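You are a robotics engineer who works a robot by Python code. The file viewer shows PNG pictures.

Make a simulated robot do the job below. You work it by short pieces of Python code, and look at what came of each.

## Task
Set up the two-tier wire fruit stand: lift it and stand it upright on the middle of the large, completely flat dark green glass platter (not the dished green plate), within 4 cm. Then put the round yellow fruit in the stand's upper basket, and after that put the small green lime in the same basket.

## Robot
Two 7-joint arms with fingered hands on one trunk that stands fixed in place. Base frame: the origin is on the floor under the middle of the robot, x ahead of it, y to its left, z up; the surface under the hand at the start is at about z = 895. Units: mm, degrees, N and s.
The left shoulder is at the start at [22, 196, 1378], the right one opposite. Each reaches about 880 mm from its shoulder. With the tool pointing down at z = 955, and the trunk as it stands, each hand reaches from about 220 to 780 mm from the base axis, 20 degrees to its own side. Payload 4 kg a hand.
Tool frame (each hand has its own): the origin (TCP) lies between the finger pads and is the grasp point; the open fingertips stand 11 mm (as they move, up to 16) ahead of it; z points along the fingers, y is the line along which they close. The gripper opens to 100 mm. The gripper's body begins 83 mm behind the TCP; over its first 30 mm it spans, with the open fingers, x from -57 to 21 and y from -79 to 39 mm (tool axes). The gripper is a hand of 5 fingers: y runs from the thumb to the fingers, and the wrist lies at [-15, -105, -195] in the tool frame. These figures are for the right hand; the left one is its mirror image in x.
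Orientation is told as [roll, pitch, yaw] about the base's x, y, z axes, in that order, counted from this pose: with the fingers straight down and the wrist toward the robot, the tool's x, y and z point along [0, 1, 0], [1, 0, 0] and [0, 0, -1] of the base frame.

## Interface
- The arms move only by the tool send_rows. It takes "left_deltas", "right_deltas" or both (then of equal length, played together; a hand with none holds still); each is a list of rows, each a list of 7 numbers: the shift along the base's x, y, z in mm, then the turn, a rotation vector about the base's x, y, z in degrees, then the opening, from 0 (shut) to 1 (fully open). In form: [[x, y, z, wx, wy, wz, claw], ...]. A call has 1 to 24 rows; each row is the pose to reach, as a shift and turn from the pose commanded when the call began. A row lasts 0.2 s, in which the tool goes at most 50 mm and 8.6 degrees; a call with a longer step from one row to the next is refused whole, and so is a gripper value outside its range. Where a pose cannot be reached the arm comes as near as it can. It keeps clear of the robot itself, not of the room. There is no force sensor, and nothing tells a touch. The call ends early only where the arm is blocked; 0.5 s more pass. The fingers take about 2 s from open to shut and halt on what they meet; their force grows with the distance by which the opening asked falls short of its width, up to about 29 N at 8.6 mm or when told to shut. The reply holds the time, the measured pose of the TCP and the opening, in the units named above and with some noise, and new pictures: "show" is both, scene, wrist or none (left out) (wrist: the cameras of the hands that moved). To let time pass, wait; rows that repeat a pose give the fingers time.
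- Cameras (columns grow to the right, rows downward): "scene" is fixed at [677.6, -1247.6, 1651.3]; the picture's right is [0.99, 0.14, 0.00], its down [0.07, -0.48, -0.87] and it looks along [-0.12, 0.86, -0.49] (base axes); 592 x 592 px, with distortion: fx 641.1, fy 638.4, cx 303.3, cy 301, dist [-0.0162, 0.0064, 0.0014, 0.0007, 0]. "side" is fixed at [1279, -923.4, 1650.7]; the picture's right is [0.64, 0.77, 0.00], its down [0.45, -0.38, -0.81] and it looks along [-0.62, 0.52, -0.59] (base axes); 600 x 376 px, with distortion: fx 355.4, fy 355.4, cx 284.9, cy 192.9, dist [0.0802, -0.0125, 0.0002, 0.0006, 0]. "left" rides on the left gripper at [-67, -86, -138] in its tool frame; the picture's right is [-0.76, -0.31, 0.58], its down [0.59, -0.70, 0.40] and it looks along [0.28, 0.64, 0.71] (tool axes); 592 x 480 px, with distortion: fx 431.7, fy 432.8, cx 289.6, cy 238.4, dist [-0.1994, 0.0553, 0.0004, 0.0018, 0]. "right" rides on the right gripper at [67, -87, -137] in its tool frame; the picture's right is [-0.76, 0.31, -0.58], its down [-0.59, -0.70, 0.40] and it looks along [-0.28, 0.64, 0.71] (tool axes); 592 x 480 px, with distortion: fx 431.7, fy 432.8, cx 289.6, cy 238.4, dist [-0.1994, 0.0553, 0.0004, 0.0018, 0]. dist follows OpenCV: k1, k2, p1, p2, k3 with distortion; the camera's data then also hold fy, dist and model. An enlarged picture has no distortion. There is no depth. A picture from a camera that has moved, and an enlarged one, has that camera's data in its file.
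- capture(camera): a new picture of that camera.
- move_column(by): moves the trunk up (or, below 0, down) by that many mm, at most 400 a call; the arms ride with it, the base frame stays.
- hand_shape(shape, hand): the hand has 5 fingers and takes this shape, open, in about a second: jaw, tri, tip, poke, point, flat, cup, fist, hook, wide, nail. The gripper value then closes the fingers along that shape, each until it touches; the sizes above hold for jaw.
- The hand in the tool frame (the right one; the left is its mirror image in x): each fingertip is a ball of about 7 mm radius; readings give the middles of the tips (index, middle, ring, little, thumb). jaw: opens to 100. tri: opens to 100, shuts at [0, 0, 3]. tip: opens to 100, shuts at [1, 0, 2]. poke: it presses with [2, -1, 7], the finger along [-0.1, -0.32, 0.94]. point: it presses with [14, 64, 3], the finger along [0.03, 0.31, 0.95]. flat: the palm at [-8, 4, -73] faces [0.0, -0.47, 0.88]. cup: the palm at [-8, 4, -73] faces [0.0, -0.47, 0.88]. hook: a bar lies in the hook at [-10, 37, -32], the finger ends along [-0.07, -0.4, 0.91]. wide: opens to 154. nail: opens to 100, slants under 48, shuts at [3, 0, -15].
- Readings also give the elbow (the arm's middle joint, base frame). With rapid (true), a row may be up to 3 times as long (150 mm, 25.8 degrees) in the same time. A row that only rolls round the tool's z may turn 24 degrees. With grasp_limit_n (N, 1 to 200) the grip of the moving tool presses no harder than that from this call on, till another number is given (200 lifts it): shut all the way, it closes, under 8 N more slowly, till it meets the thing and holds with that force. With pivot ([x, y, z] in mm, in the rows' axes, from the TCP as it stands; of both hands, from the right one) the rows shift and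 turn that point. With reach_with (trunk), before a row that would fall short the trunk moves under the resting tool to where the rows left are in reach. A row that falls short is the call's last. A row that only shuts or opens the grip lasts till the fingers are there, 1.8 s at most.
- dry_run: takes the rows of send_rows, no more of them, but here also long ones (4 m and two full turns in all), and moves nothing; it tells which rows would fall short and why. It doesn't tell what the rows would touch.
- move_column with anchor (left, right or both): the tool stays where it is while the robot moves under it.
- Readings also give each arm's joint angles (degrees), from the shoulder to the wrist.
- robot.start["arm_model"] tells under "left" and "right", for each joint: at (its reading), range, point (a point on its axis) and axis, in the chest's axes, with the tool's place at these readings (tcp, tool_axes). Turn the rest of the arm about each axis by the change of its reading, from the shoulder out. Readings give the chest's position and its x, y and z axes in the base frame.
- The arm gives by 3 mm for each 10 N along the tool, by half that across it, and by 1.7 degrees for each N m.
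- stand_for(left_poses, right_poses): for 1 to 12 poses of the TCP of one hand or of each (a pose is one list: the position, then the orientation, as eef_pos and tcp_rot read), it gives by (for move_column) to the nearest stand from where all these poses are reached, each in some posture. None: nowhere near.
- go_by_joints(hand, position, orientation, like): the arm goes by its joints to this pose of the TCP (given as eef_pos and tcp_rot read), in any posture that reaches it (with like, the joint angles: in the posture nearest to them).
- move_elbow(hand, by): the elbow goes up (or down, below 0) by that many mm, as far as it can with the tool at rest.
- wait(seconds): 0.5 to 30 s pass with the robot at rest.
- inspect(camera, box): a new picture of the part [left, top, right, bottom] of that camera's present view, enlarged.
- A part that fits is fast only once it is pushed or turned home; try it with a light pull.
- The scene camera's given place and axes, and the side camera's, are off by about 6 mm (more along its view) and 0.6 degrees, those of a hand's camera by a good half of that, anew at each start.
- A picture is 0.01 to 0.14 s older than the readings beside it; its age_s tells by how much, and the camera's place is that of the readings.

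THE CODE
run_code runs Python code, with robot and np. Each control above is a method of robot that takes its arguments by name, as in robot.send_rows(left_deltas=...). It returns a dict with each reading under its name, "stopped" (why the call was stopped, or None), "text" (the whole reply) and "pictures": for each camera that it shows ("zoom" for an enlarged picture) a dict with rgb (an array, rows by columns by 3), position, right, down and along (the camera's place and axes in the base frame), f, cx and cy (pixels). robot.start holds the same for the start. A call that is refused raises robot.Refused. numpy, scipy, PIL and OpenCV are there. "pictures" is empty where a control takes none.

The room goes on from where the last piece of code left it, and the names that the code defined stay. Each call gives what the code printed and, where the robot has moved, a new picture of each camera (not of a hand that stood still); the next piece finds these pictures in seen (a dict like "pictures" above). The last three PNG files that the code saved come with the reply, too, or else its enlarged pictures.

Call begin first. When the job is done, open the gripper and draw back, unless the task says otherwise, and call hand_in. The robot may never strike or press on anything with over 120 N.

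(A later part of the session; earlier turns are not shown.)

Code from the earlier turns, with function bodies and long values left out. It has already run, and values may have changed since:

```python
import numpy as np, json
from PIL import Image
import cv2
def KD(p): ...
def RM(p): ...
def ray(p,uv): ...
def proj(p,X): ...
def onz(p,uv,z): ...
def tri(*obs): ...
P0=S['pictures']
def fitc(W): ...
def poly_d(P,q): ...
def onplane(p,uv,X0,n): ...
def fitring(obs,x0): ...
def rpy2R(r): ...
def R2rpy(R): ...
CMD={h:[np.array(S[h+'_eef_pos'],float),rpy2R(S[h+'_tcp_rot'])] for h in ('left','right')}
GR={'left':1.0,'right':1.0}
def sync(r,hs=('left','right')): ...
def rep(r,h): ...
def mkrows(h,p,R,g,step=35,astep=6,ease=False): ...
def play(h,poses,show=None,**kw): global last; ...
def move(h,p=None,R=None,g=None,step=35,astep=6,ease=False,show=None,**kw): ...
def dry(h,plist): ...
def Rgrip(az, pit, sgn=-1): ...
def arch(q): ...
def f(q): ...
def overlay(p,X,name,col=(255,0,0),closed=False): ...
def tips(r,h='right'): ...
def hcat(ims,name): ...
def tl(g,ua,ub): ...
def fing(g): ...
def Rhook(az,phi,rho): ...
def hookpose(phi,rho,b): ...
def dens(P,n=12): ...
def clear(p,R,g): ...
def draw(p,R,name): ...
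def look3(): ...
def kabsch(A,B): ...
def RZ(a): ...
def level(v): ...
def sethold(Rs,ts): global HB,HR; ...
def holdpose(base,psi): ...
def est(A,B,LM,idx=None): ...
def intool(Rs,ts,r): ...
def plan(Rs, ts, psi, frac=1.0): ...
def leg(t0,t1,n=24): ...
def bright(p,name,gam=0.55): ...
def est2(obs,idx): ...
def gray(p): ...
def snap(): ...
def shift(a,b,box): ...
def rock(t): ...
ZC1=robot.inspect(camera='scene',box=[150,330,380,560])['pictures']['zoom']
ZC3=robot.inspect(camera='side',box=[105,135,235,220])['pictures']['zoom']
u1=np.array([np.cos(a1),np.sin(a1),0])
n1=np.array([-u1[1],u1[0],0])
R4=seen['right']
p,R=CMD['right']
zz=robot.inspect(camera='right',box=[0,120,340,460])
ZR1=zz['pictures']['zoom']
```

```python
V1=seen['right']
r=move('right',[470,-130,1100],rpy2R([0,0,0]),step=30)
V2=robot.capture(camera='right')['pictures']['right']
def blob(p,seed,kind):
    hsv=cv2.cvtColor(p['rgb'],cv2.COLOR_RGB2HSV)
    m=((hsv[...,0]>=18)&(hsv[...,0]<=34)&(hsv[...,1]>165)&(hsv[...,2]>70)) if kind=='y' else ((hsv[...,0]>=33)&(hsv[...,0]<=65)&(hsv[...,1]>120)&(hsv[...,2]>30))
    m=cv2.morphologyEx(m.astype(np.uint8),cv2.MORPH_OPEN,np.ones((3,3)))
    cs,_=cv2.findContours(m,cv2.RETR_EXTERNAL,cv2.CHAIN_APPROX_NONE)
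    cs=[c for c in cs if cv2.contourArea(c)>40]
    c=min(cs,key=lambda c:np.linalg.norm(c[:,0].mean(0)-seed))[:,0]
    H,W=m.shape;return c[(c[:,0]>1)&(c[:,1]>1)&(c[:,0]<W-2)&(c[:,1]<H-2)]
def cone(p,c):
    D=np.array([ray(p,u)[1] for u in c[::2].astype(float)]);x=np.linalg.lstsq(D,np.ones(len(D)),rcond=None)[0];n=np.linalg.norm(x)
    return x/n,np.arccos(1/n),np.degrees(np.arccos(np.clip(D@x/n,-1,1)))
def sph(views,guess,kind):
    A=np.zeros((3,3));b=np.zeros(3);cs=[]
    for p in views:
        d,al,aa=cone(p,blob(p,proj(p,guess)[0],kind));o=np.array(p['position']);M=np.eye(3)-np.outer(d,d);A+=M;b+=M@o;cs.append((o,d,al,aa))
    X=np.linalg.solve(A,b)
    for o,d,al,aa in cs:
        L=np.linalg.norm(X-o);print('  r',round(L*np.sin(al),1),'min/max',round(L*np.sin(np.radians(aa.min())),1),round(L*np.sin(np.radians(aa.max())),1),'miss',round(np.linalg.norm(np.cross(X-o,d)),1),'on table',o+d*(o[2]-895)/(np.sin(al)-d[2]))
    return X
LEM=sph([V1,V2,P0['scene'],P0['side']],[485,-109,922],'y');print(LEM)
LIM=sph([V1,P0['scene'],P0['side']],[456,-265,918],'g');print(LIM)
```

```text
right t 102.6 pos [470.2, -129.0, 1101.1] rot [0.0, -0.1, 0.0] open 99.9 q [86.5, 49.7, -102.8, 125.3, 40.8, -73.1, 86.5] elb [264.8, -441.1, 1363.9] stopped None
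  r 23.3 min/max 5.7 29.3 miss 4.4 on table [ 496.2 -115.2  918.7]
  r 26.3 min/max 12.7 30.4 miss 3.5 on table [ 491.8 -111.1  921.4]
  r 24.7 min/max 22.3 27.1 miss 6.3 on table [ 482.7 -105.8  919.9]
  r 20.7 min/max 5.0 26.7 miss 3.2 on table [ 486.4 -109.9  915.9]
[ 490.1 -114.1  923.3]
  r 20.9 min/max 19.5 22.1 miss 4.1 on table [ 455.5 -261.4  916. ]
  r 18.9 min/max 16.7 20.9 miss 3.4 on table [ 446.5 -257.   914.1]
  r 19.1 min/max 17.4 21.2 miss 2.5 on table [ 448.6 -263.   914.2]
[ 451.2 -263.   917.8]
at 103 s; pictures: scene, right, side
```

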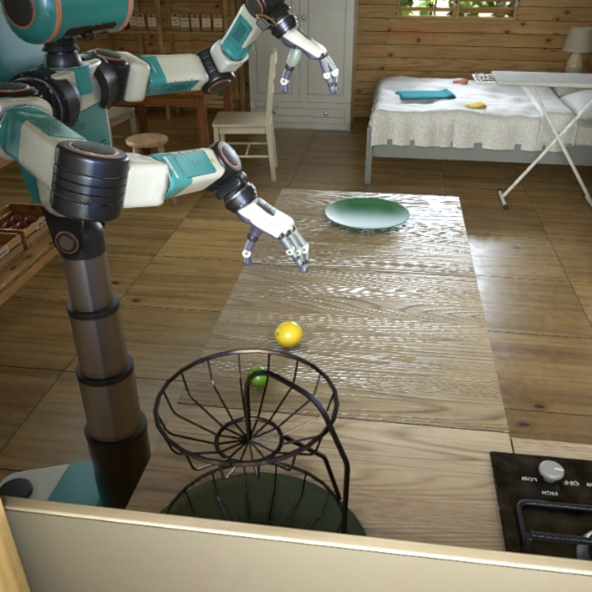

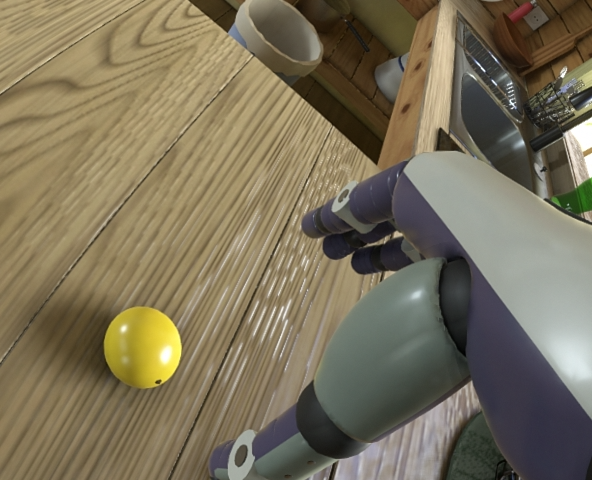

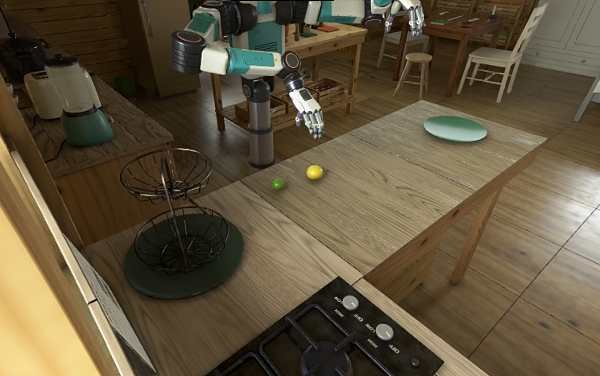

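```python
def outline(p,uvs): return cone(p,np.repeat(np.array(uvs,float),2,axis=0))
oV2=[(104,345),(110,324),(125,310),(142,306),(162,312),(177,329),(182,350),(176,372),(162,385),(146,389),(126,383),(110,367)]
oV1=[(24,184),(44,188),(58,203),(63,222),(58,242),(44,256),(28,260),(10,255),(6,190)]
A=np.zeros((3,3));b=np.zeros(3);cs=[]
for p,uv in ((V1,oV1),(V2,oV2)):
    d,al,aa=outline(p,uv);o=np.array(p['position']);M=np.eye(3)-np.outer(d,d);A+=M;b+=M@o;cs.append((o,d,al,aa))
X=np.linalg.solve(A,b);print(X)
for o,d,al,aa in cs:
    L=np.linalg.norm(X-o);print(L*np.sin(al),L*np.sin(np.radians(aa)),o+d*(o[2]-895)/(np.sin(al)-d[2]))
# profile of an upper-basket spoke, from the first scene zoom (spoke near the picture plane)
a=robot.inspect(camera='scene',box=[145,320,355,500])['pictures']['zoom']
for z in (1123,1130): print(fitring([(ZR1,[(229,205),(245,172),(285,160),(325,175),(341,210),(325,247),(285,261),(245,245)]),(ZC1,[(172,285),(195,245),(215,233),(335,280),(325,308),(260,335),(200,322)])],[530,-670,z,40]))
```

```text
[ 493.8 -114.3  919.7]
30.272426793254667 [30.6 31.  29.8 29.5 30.3 31.1 30.8 29.5 30. ] [ 491.9 -115.4  924.8]
29.8962846823152 [29.2 30.3 31.  30.8 29.6 28.4 28.9 30.6 31.2 30.8 29.2 28.5] [ 491.9 -113.4  924.4]
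(array([ 529.1, -669.5, 1129.2,   39.2]), array([ 0.3,  0.8, -0.3,  1. ,  0.5,  0.4,  0.4,  0.7, -0. , -0.7, -0.6, -1.7,  0.4, -0.1, -1. ]))
(array([ 529.1, -669.5, 1129.2,   39.2]), array([ 0.3,  0.8, -0.3,  1. ,  0.5,  0.4,  0.4,  0.7, -0. , -0.7, -0.6, -1.7,  0.4, -0.1, -1. ]))
at 103 s; pictures: 169_zoom.png
```

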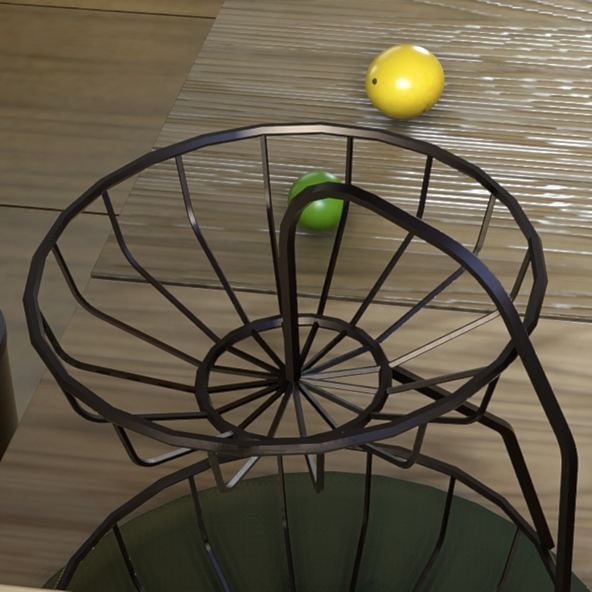

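```python
LEM=np.array([492,-114,924.]);LIM=np.array([455,-262,916.]);CB=np.array([529,-669,0.])
def placepose(az,rr,z): 
    a=np.radians(az);return CB+[rr*np.cos(a),rr*np.sin(a),z],rpy2R([0,0,az-270])
for az,F in ((235,LEM),(145,LIM)):
    p,R=placepose(az,43,1165);print(az,p)
    d=dry('right',[(F+[0,0,80],R),(F,R),(F+[0,0,350],R),(p+[0,0,130],R),(p,R)])
r=robot.hand_shape(shape='tri',hand='right');GR['right']=1.0
RL=rpy2R([0,0,-35])
r=move('right',LEM+[0,0,80],RL,step=25,astep=5)
V3=robot.capture(camera='right')['pictures']['right'];overlay(V3,[LEM],'o1.png')
```

```text
235 [ 504.3 -704.2 1165. ]
every row is in reach
right fingertips at the last pose, as now bent (base frame): [[554.0, -731.0, 1165.0], [545.0, -746.0, 1161.0], [535.0, -759.0, 1165.0], [524.0, -770.0, 1186.0], [457.0, -670.0, 1162.0]]
145 [ 493.8 -644.3 1165. ]
right hand would fall short: row 1, 3, 4 (row 1: joint 6, 7 at its end (1 is at the shoulder); short by 5.0 mm and 4.0 degrees; another posture of the arm reaches the last pose; with reach_with the robot looks for a place from which the rows are in reach)
right fingertips at the last pose, as now bent (base frame): [[467.0, -693.0, 1165.0], [452.0, -684.0, 1161.0], [439.0, -675.0, 1165.0], [428.0, -663.0, 1186.0], [527.0, -596.0, 1162.0]]
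right t 105.4 pos [494.1, -114.3, 1002.7] rot [0.1, -0.1, -35.1] open 99.9 q [74.0, 33.1, -102.3, 107.6, 36.3, -91.2, 118.2] elb [313.4, -357.6, 1294.2] stopped None
at 105 s; pictures: scene, right, side, o1.png
```

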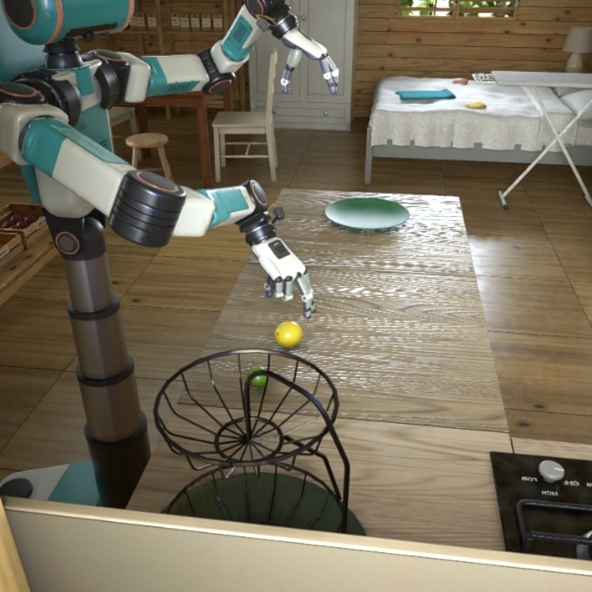

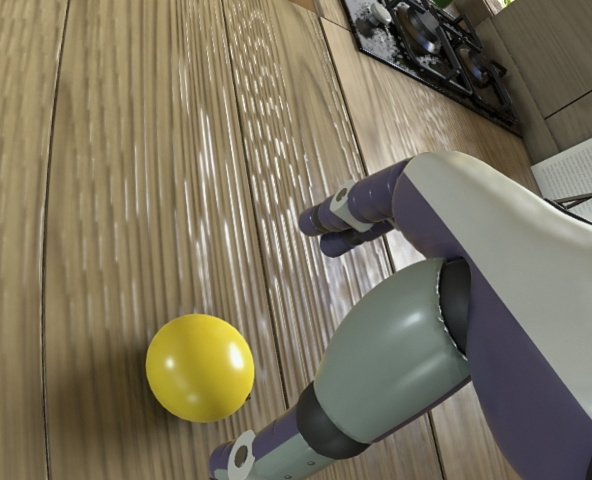

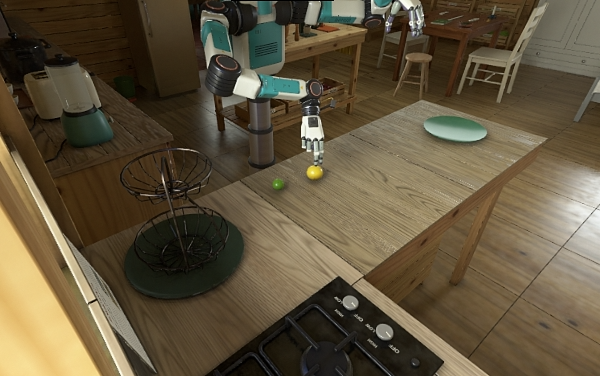

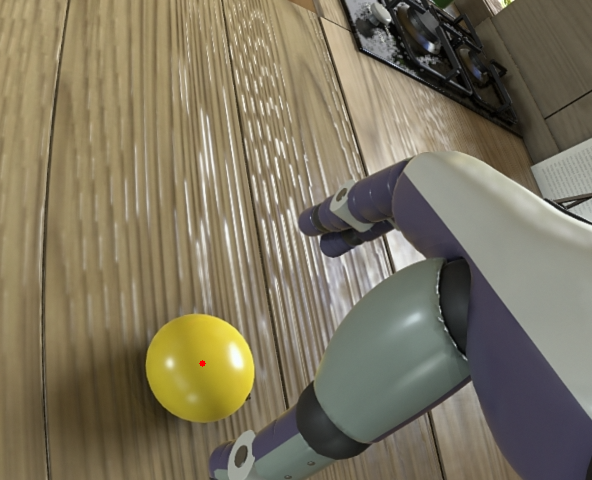

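```python
d,al,aa=outline(V3,[(146,365),(153,337),(173,319),(198,313),(226,322),(246,341),(254,368),(249,396),(230,415),(203,422),(175,416),(154,394)]);o=V3['position'];print(o+d*(o[2]-895)/(np.sin(al)-d[2]))
LEM=np.array([490.5,-113.5,924.])
r=move('right',LEM,RL,step=12,ease=True)
a=robot.capture(camera='right')['pictures']['right'];overlay(a,[LEM],'o1.png')
r=play('right',[(LEM,RL,0.75),(LEM,RL,0.0),(LEM,RL,0.0),(LEM,RL,0.0)],grasp_limit_n=12);print(r['right_fingertips'])
Image.fromarray(robot.inspect(camera='scene',box=[240,280,340,380])['pictures']['zoom']['rgb']).save('o2.png')
Image.fromarray(robot.inspect(camera='side',box=[270,135,360,195])['pictures']['zoom']['rgb']).save('o3.png')
```

```text
[ 489.6 -112.5  924. ]
right t 108.1 pos [489.5, -114.3, 924.4] rot [0.1, -0.1, -34.9] open 99.9 q [66.7, 29.7, -105.7, 99.0, 29.4, -84.8, 120.8] elb [306.2, -340.6, 1249.9] stopped None
right t 111.2 pos [489.7, -114.3, 924.2] rot [0.1, -0.1, -34.9] open 47.5 q [66.7, 29.7, -105.7, 98.9, 29.4, -84.8, 120.8] elb [306.2, -340.6, 1249.9] stopped None
[[9.1, 29.7, 4.6], [-9.2, 27.4, 4.2], [-22.9, -18.3, -46.7], [-32.3, -17.1, -56.3], [0.5, -34.6, 2.6]]
at 111 s; pictures: scene, right, side, o1.png, o2.png, o3.png
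```

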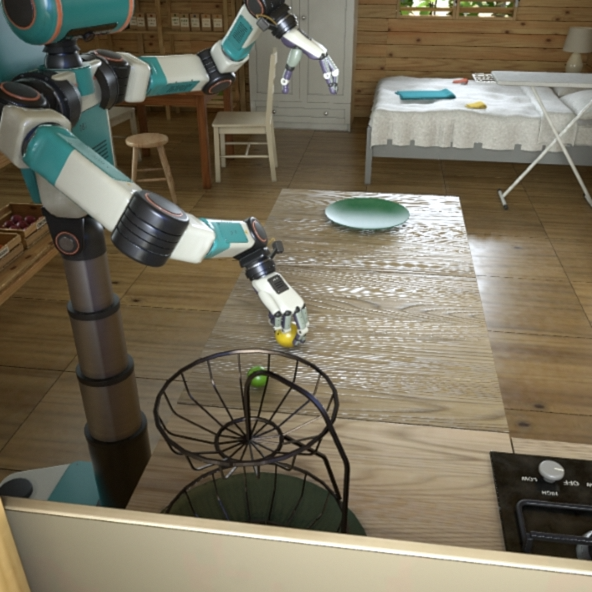

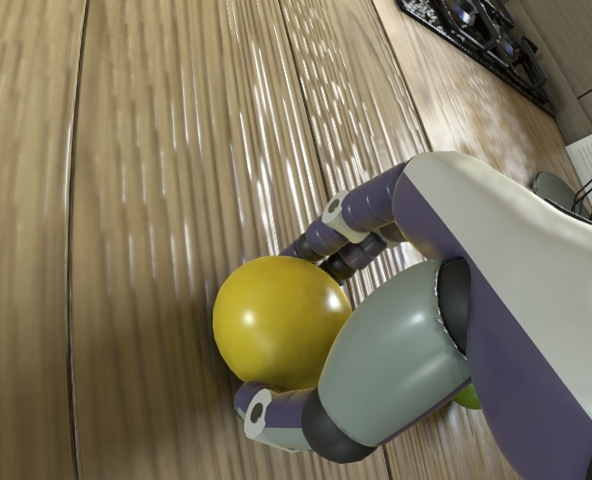

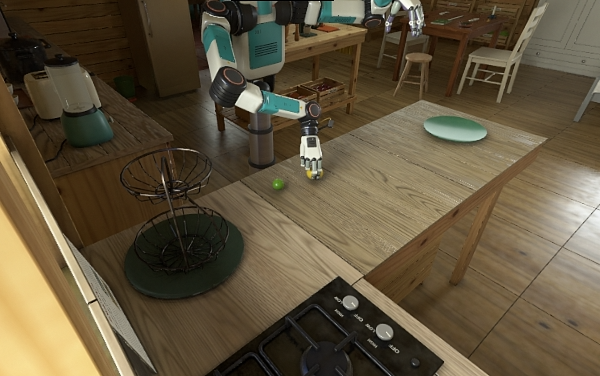

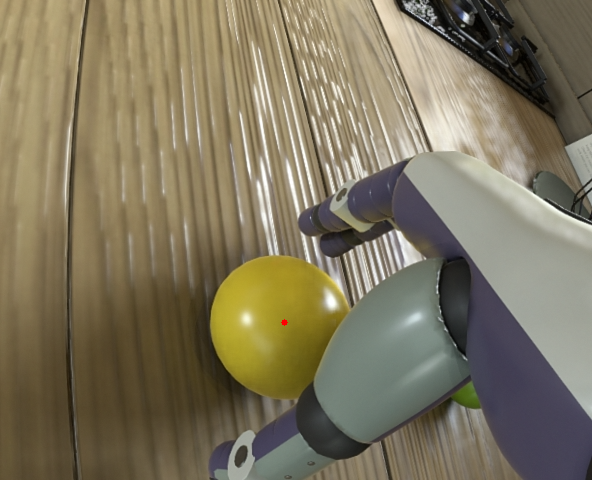

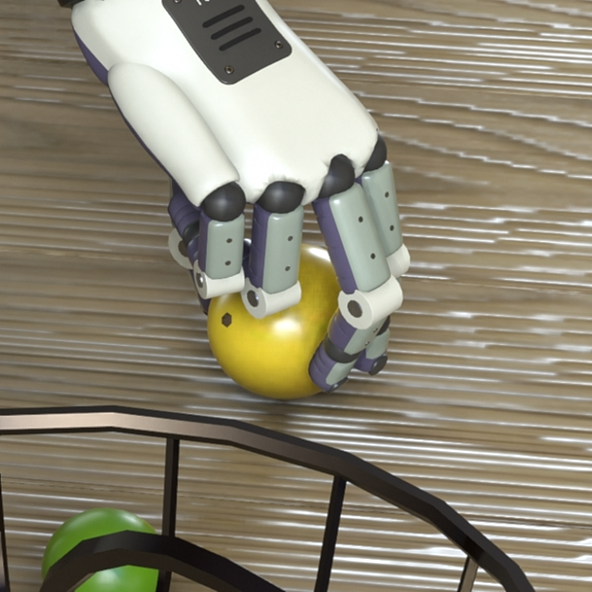

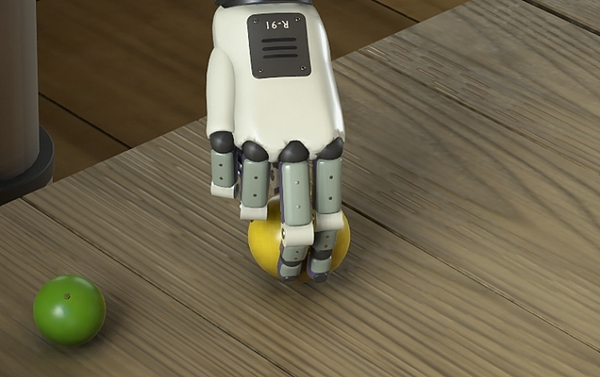

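```python
H0=seen['right']
r=move('right',LEM+[0,0,25],RL,step=5);print(r['right_fingertips'])
r=robot.wait(seconds=1.5);print(r['right_fingertips'],r['right_opening'])
```

```text
right t 112.7 pos [490.4, -112.1, 948.8] rot [0.1, -0.1, -34.9] open 46.8 q [69.7, 30.8, -105.2, 102.6, 31.9, -87.2, 120.5] elb [308.6, -349.0, 1264.7] stopped None
[[8.4, 29.8, 4.2], [-9.2, 27.4, 4.2], [-22.8, -18.5, -55.5], [-31.9, -17.1, -62.7], [0.5, -34.6, 2.6]]
[[8.4, 29.8, 4.2], [-9.2, 27.4, 4.2], [-22.8, -18.5, -55.5], [-31.9, -17.1, -62.7], [0.5, -34.6, 2.6]] 46.8
at 114 s; pictures: scene, right, side
```

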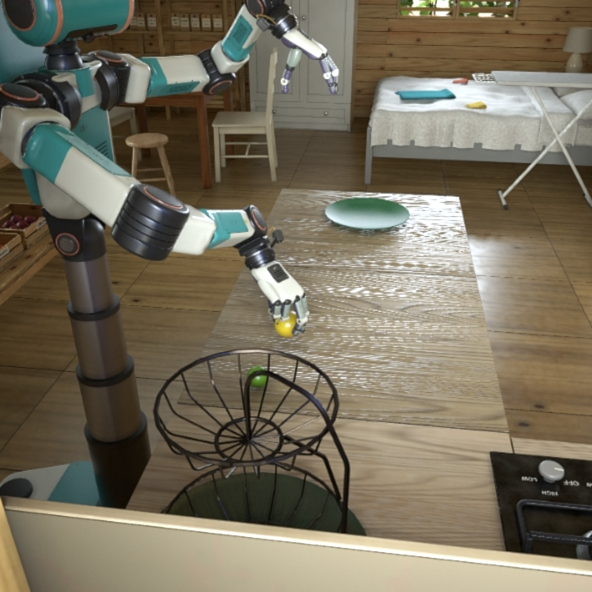

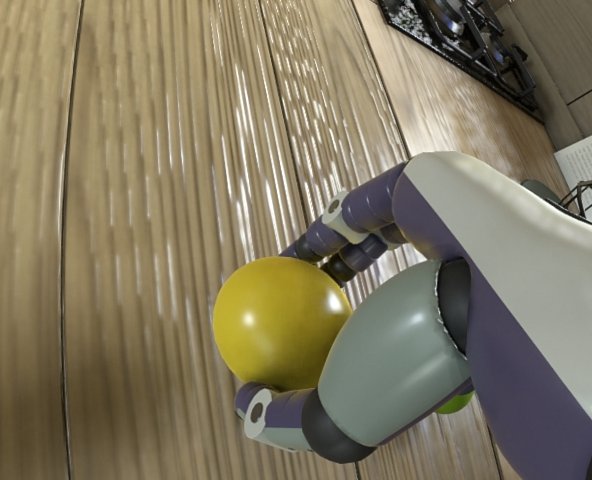

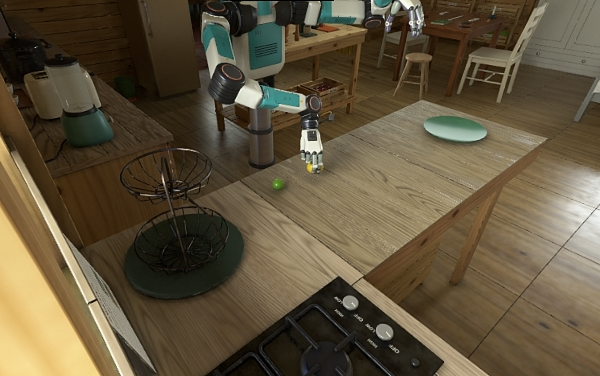

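```python
PLm,RLm=placepose(235,44,1163)
r=move('right',[480,-260,1300],RL,step=35,ease=True)
r=move('right',[PLm[0],PLm[1],1300],RLm,step=35,ease=True)
r=move('right',PLm+[0,0,75],RLm,step=15,ease=True);print(r['right_fingertips'])
a=robot.inspect(camera='scene',box=[120,280,360,520])['pictures']['zoom'];bright(a,'o1.png',.8)
b=robot.inspect(camera='side',box=[90,105,240,205])['pictures']['zoom'];bright(b,'o2.png',.7)
c=robot.capture(camera='right')['pictures']['right']
ring=lambda rr,z,n=32: CB+np.array([[rr*np.cos(t),rr*np.sin(t),z] for t in np.linspace(0,2*np.pi,n,endpoint=False)])
overlay(c,np.r_[ring(104,1184),arch([529,-669,3,-22])],'o3.png')
```

```text
right t 118.2 pos [481.5, -259.6, 1299.1] rot [0.2, -0.1, -34.9] open 46.7 q [102.2, 59.2, -84.3, 121.0, 65.8, -103.2, 90.4] elb [218.7, -473.1, 1431.0] stopped None
right t 122.6 pos [503.1, -705.8, 1301.2] rot [0.1, -0.2, -34.9] open 48.0 q [97.0, 75.7, -76.8, 56.2, 71.3, -71.1, 14.3] elb [134.3, -518.1, 1410.3] stopped None
right t 124.3 pos [503.6, -705.2, 1239.4] rot [0.1, -0.2, -34.9] open 48.0 q [88.5, 78.2, -78.2, 59.8, 73.9, -62.8, 17.9] elb [119.3, -525.5, 1388.5] stopped None
[[8.7, 31.2, 3.4], [-8.0, 28.1, 4.4], [-22.8, -18.5, -55.5], [-31.9, -17.1, -62.7], [0.7, -33.7, 2.6]]
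at 124 s; pictures: scene, right, side, o1.png, o2.png, o3.png
```

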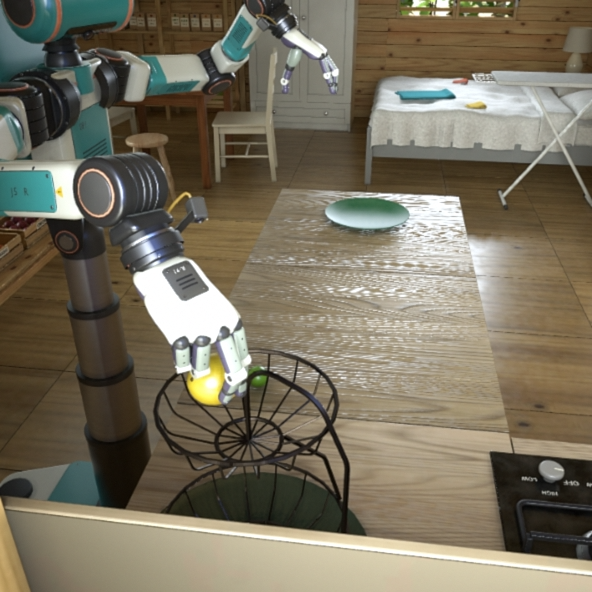

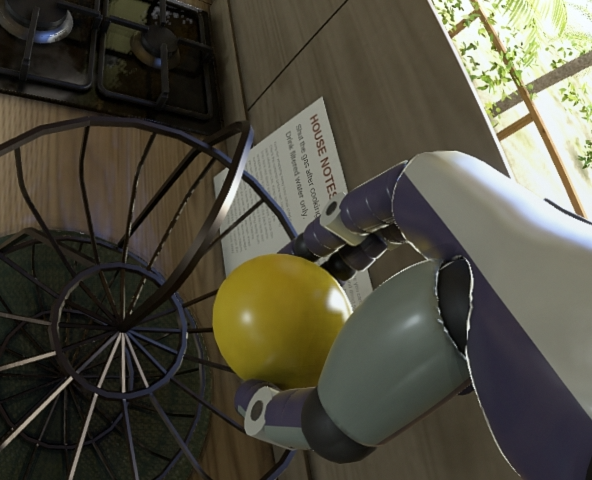

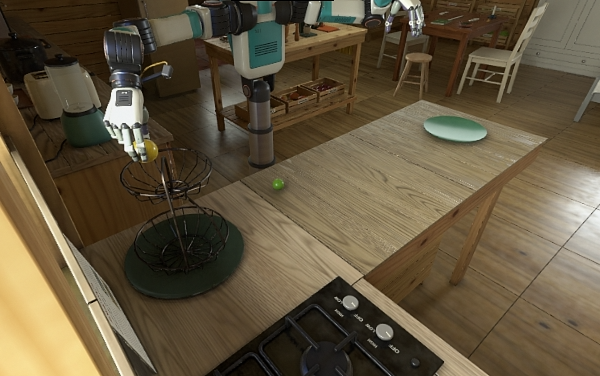

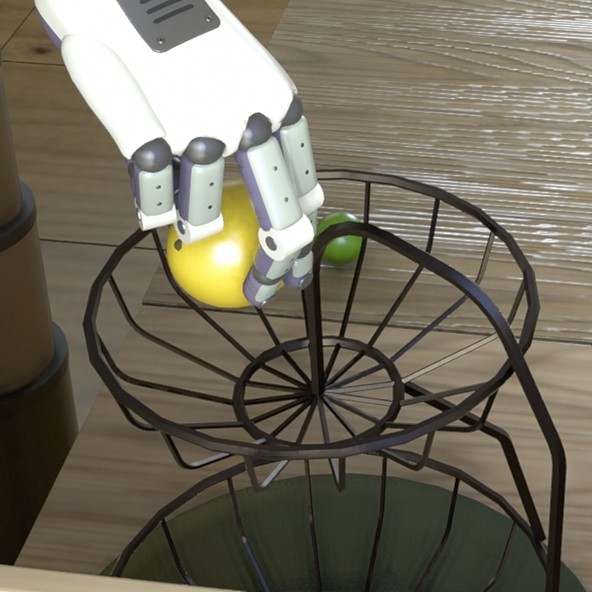

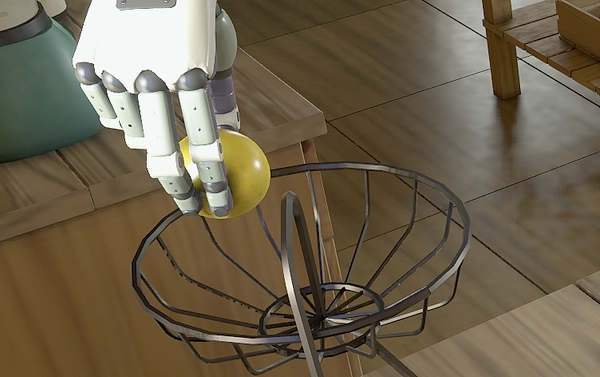

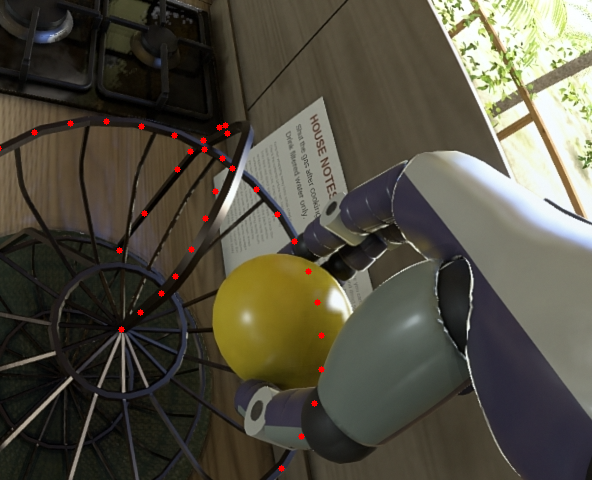

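```python
r=move('right',PLm+[0,0,25],RLm,step=10,ease=True)
r=move('right',PLm+[0,0,2],RLm,step=4);print(r['right_fingertips'])
a=robot.inspect(camera='scene',box=[130,320,350,520])['pictures']['zoom'];bright(a,'o1.png',.8)
b=robot.inspect(camera='side',box=[105,135,235,220])['pictures']['zoom'];bright(b,'o2.png',.7)
```

```text
right t 126.2 pos [504.5, -704.7, 1188.4] rot [0.1, -0.2, -34.9] open 45.9 q [81.9, 78.8, -79.6, 60.5, 75.7, -55.6, 20.1] elb [116.9, -526.7, 1378.0] stopped None
right t 127.9 pos [503.5, -703.6, 1166.6] rot [0.1, -0.2, -34.9] open 45.9 q [79.2, 78.7, -80.2, 60.4, 76.4, -52.5, 20.8] elb [118.6, -528.8, 1375.7] stopped None
[[9.3, 30.0, 4.4], [-8.0, 28.1, 4.4], [-22.8, -18.5, -55.5], [-31.9, -17.1, -62.7], [-0.6, -32.8, 3.3]]
at 128 s; pictures: scene, right, side, o1.png, o2.png
```

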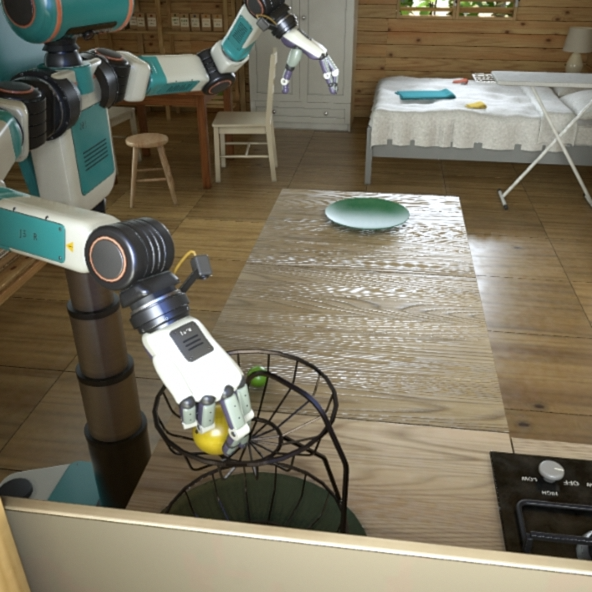

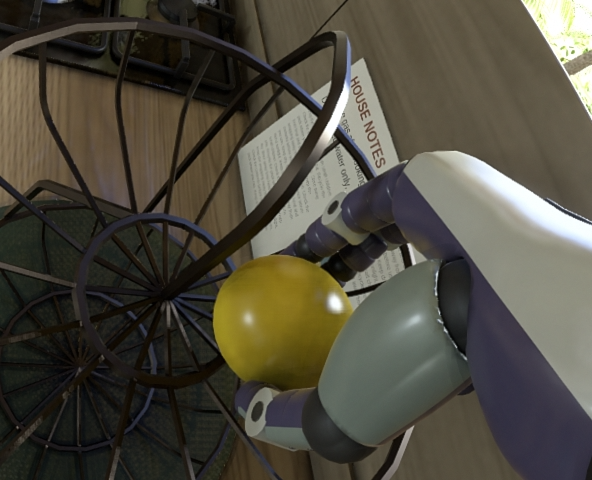

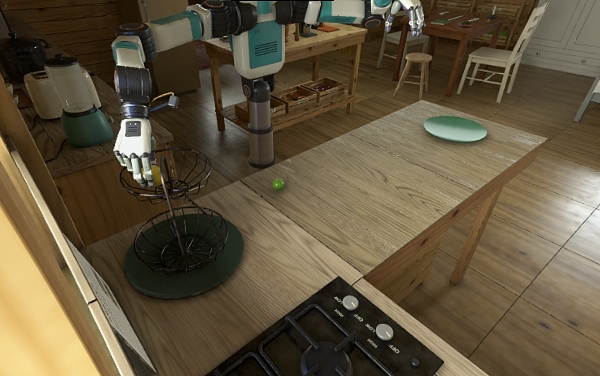

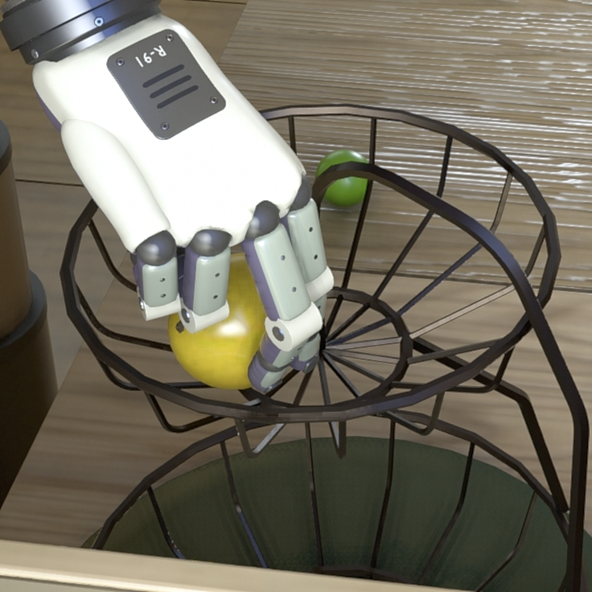

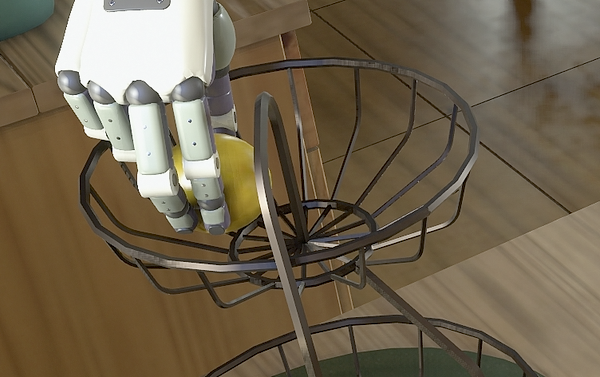

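```python
p=PLm+[0,0,3.5]
r=play('right',[(p,RLm,0.0),(p,RLm,0.5),(p,RLm,0.56),(p,RLm,0.62),(p,RLm,0.72),(p,RLm,0.72)]);print(r['right_fingertips'])
r=robot.wait(seconds=1.0)
bright(robot.capture(camera='right')['pictures']['right'],'o1.png',.8)
bright(robot.inspect(camera='side',box=[105,135,235,220])['pictures']['zoom'],'o2.png',.7)
```

```text
right t 130.5 pos [504.4, -704.6, 1166.7] rot [0.1, -0.2, -34.9] open 71.3 q [79.2, 78.8, -80.1, 60.3, 76.4, -52.6, 20.7] elb [115.9, -527.4, 1374.5] stopped None
[[9.2, 42.8, 4.7], [-7.4, 42.7, 3.1], [-23.8, -16.2, -41.1], [-33.3, -15.9, -48.4], [0.0, -44.3, 2.8]]
at 132 s; pictures: scene, right, side, o1.png, o2.png
```

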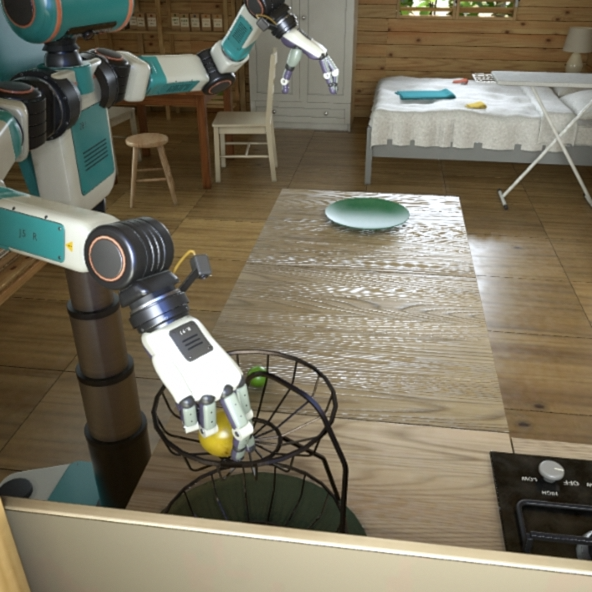

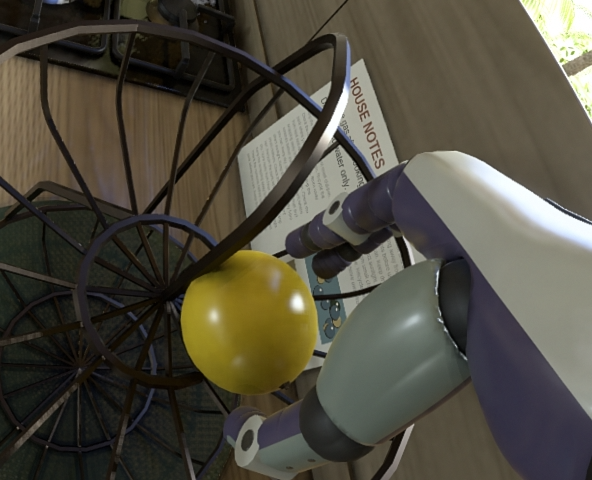

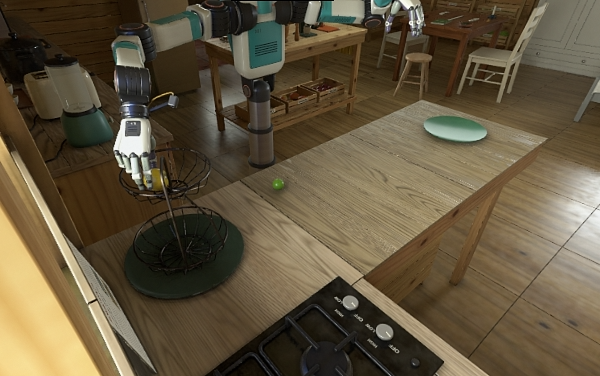

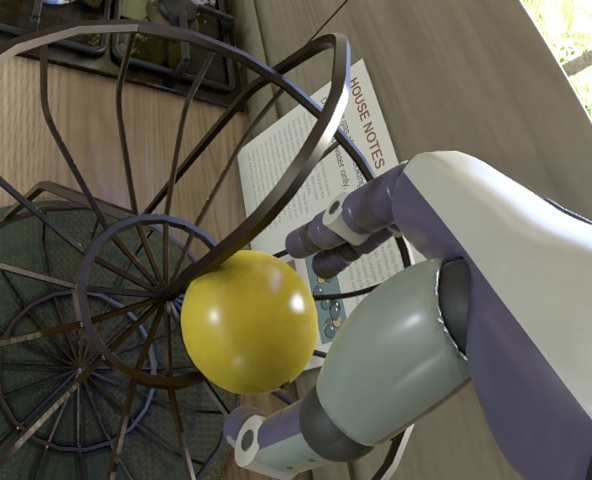

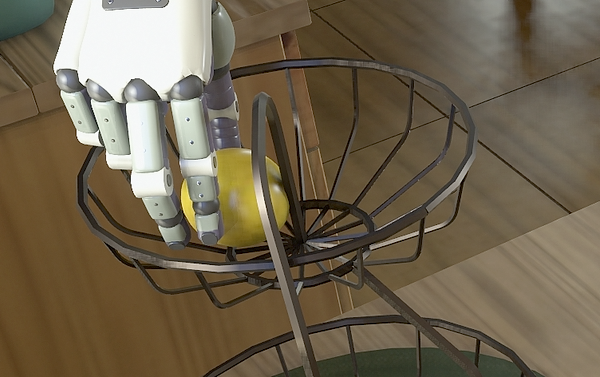

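```python
r=move('right',PLm+[-2,-3,45],RLm,step=7)
bright(robot.inspect(camera='side',box=[105,135,235,220])['pictures']['zoom'],'o1.png',.7)
r=move('right',PLm+[-2,-3,140],RLm,step=20)
r=move('right',[440,-610,1345],rpy2R([10,5,-70]),step=25,astep=5)
ZR2=robot.inspect(camera='right',box=[0,120,340,460])['pictures']['zoom'];bright(ZR2,'o2.png',.7)
bright(robot.inspect(camera='side',box=[110,195,255,290])['pictures']['zoom'],'o3.png')
```

```text
right t 133.1 pos [501.9, -709.0, 1208.1] rot [0.1, -0.2, -34.9] open 72.5 q [83.1, 78.8, -77.1, 59.8, 75.0, -58.6, 18.3] elb [115.9, -526.9, 1383.8] stopped None
right t 134.6 pos [500.0, -707.0, 1302.6] rot [0.1, -0.2, -34.9] open 72.5 q [93.2, 76.1, -71.7, 56.7, 69.9, -71.9, 13.9] elb [133.8, -521.0, 1407.0] stopped None
right t 136.7 pos [438.2, -610.3, 1346.5] rot [10.2, 4.5, -70.5] open 72.5 q [94.1, 85.7, -68.2, 90.6, 61.3, -96.5, 70.9] elb [75.3, -536.3, 1404.2] stopped None
at 137 s; pictures: scene, right, side, o1.png, o2.png, o3.png
```

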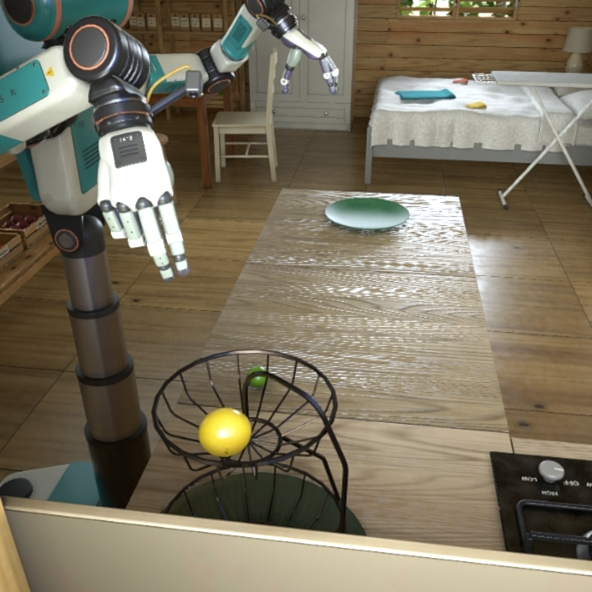

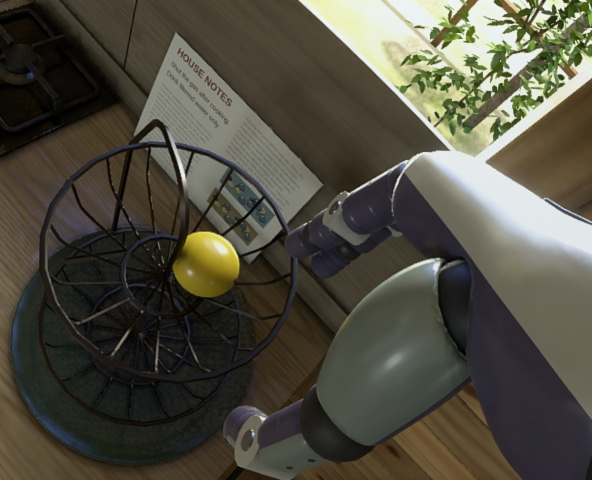

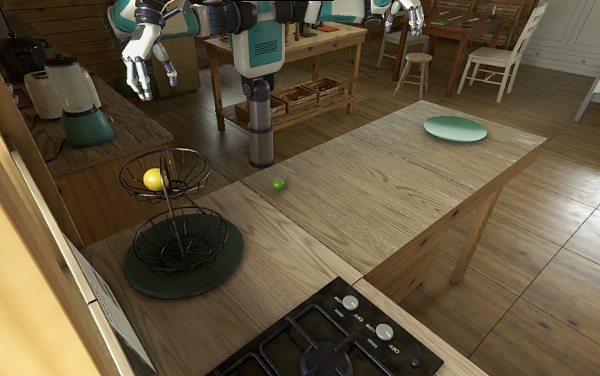

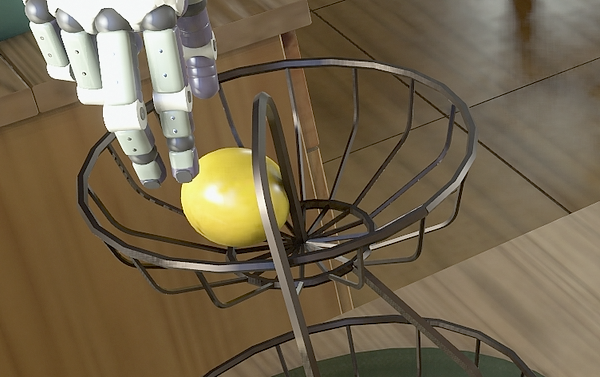

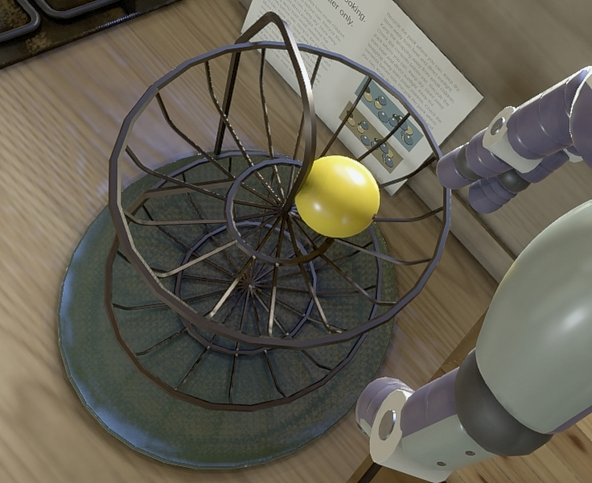

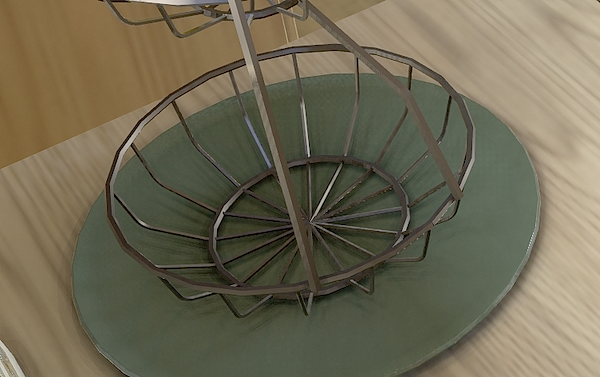

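```python
SS=seen
print('lemon',tri((ZR2,(338,196)),(SS['scene'],(225,432)),(SS['side'],(155.5,179))))
print('up ctr',onz(ZR2,(286,209),1124),'low',onz(ZR2,(248,286),907))
CB=np.array([527.5,-670.5,0.])
p,R=placepose(148,42,1157)
RL=rpy2R([0,0,-35])
d=dry('right',[(np.array([450,-330,1300.]),RL),(LIM+[0,0,80],RL),(LIM,RL),(np.array([460,-330,1290.]),RL),(np.array([470,-520,1290.]),rpy2R([0,0,-80])),(p+[0,0,130],R),(p,R)])
r=move('right',[440,-350,1300],RL,g=1.0,step=35,astep=5)
r=move('right',LIM+[0,0,85],RL,step=30,ease=True)
V4=robot.capture(camera='right')['pictures']['right'];overlay(V4,[LIM],'o1.png')
print(sph([V1,V4],LIM,'g'))
```

```text
lemon (array([ 507.1, -694.2, 1154.8]), array([0.3, 1.5, 1.5]))
up ctr [ 527.7 -671.5 1124. ] low [ 528.4 -669.1  907. ]
every row is in reach
right fingertips at the last pose, as now bent (base frame): [[477.0, -688.0, 1153.0], [462.0, -680.0, 1153.0], [480.0, -621.0, 1198.0], [472.0, -617.0, 1206.0], [515.0, -611.0, 1154.0]]
right t 138.7 pos [439.4, -350.2, 1301.9] rot [-0.1, -0.2, -35.1] open 99.8 q [95.4, 75.9, -75.5, 125.9, 64.8, -99.9, 78.4] elb [133.1, -521.7, 1408.3] stopped None
right t 142.5 pos [456.3, -262.1, 1000.6] rot [0.1, -0.1, -35.1] open 99.8 q [65.5, 58.5, -95.9, 118.8, 27.9, -82.4, 107.9] elb [207.5, -473.1, 1298.3] stopped None
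  r 20.9 min/max 19.5 22.1 miss 1.2 on table [ 455.5 -261.4  916. ]
  r 20.6 min/max 19.7 21.4 miss 1.2 on table [ 453.1 -260.5  915.8]
[ 453.8 -260.3  918.1]
at 142 s; pictures: scene, right, side, o1.png
```

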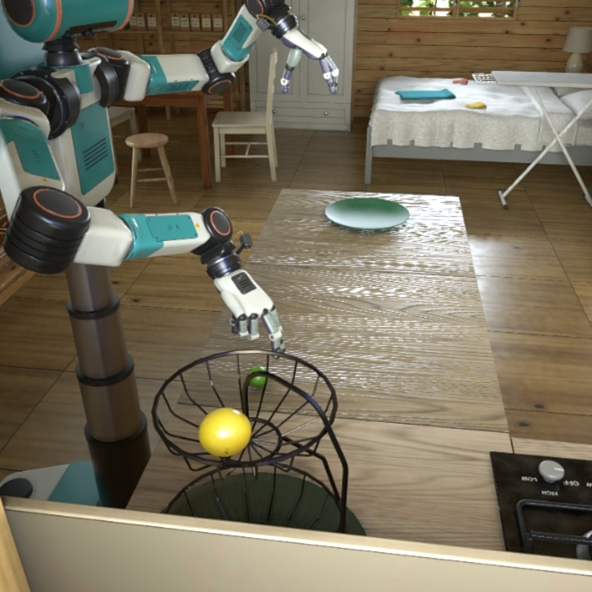

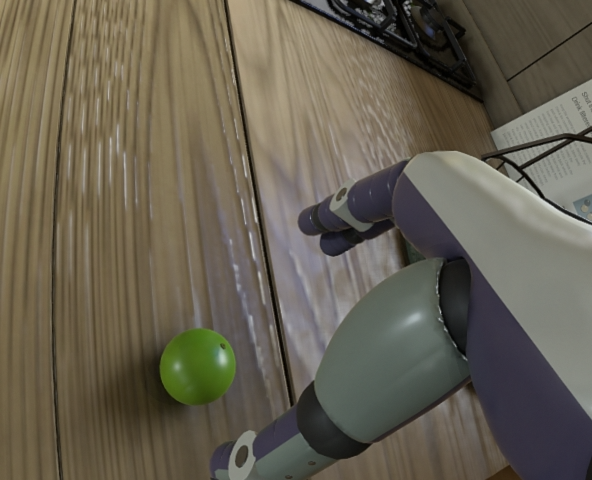

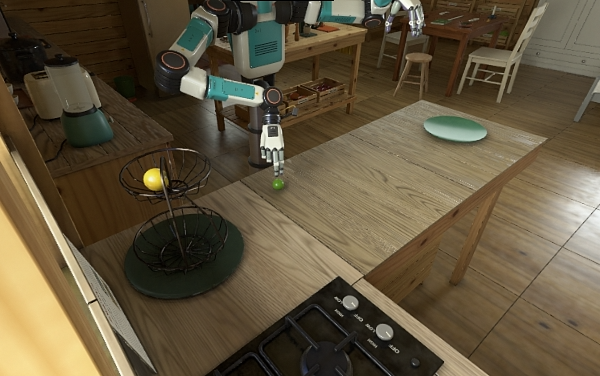

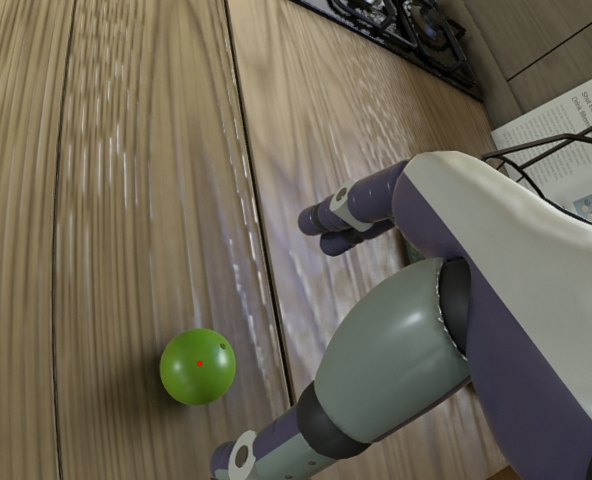

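```python
LIM=np.array([453.5,-260.7,917.])
r=move('right',LIM,RL,g=0.8,step=12,ease=True)
r=play('right',[(LIM,RL,0.6),(LIM,RL,0.0),(LIM,RL,0.0),(LIM,RL,0.0)],grasp_limit_n=10);print(r['right_fingertips'])
Image.fromarray(robot.capture(camera='right')['pictures']['right']['rgb']).save('o1.png')
r=move('right',LIM+[0,0,25],RL,step=5);print(r['right_fingertips'])
r=robot.wait(seconds=1.0)
Image.fromarray(robot.inspect(camera='side',box=[235,140,325,200])['pictures']['zoom']['rgb']).save('o2.png')
```

```text
right t 144.9 pos [451.9, -260.3, 917.5] rot [0.1, -0.1, -35.1] open 80.2 q [57.2, 53.0, -98.5, 108.0, 19.6, -75.2, 112.6] elb [212.3, -453.2, 1262.0] stopped None
right t 147.8 pos [451.9, -260.5, 917.9] rot [0.1, -0.1, -35.1] open 36.2 q [57.2, 53.1, -98.5, 108.1, 19.6, -75.3, 112.6] elb [212.3, -453.2, 1262.0] stopped None
[[10.2, 22.9, 3.8], [-9.2, 22.1, 3.1], [-24.4, -17.0, -44.6], [-32.2, -17.0, -52.4], [0.4, -28.8, 2.4]]
right t 149.3 pos [453.7, -259.0, 942.2] rot [0.1, -0.1, -35.1] open 34.2 q [59.9, 54.7, -98.5, 111.6, 21.7, -77.4, 111.7] elb [208.7, -458.6, 1272.8] stopped None
[[8.8, 20.8, 4.4], [-8.3, 20.2, 4.3], [-22.8, -20.0, -54.8], [-31.4, -17.4, -63.5], [1.4, -28.6, 3.3]]
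at 150 s; pictures: scene, right, side, o1.png, o2.png
```

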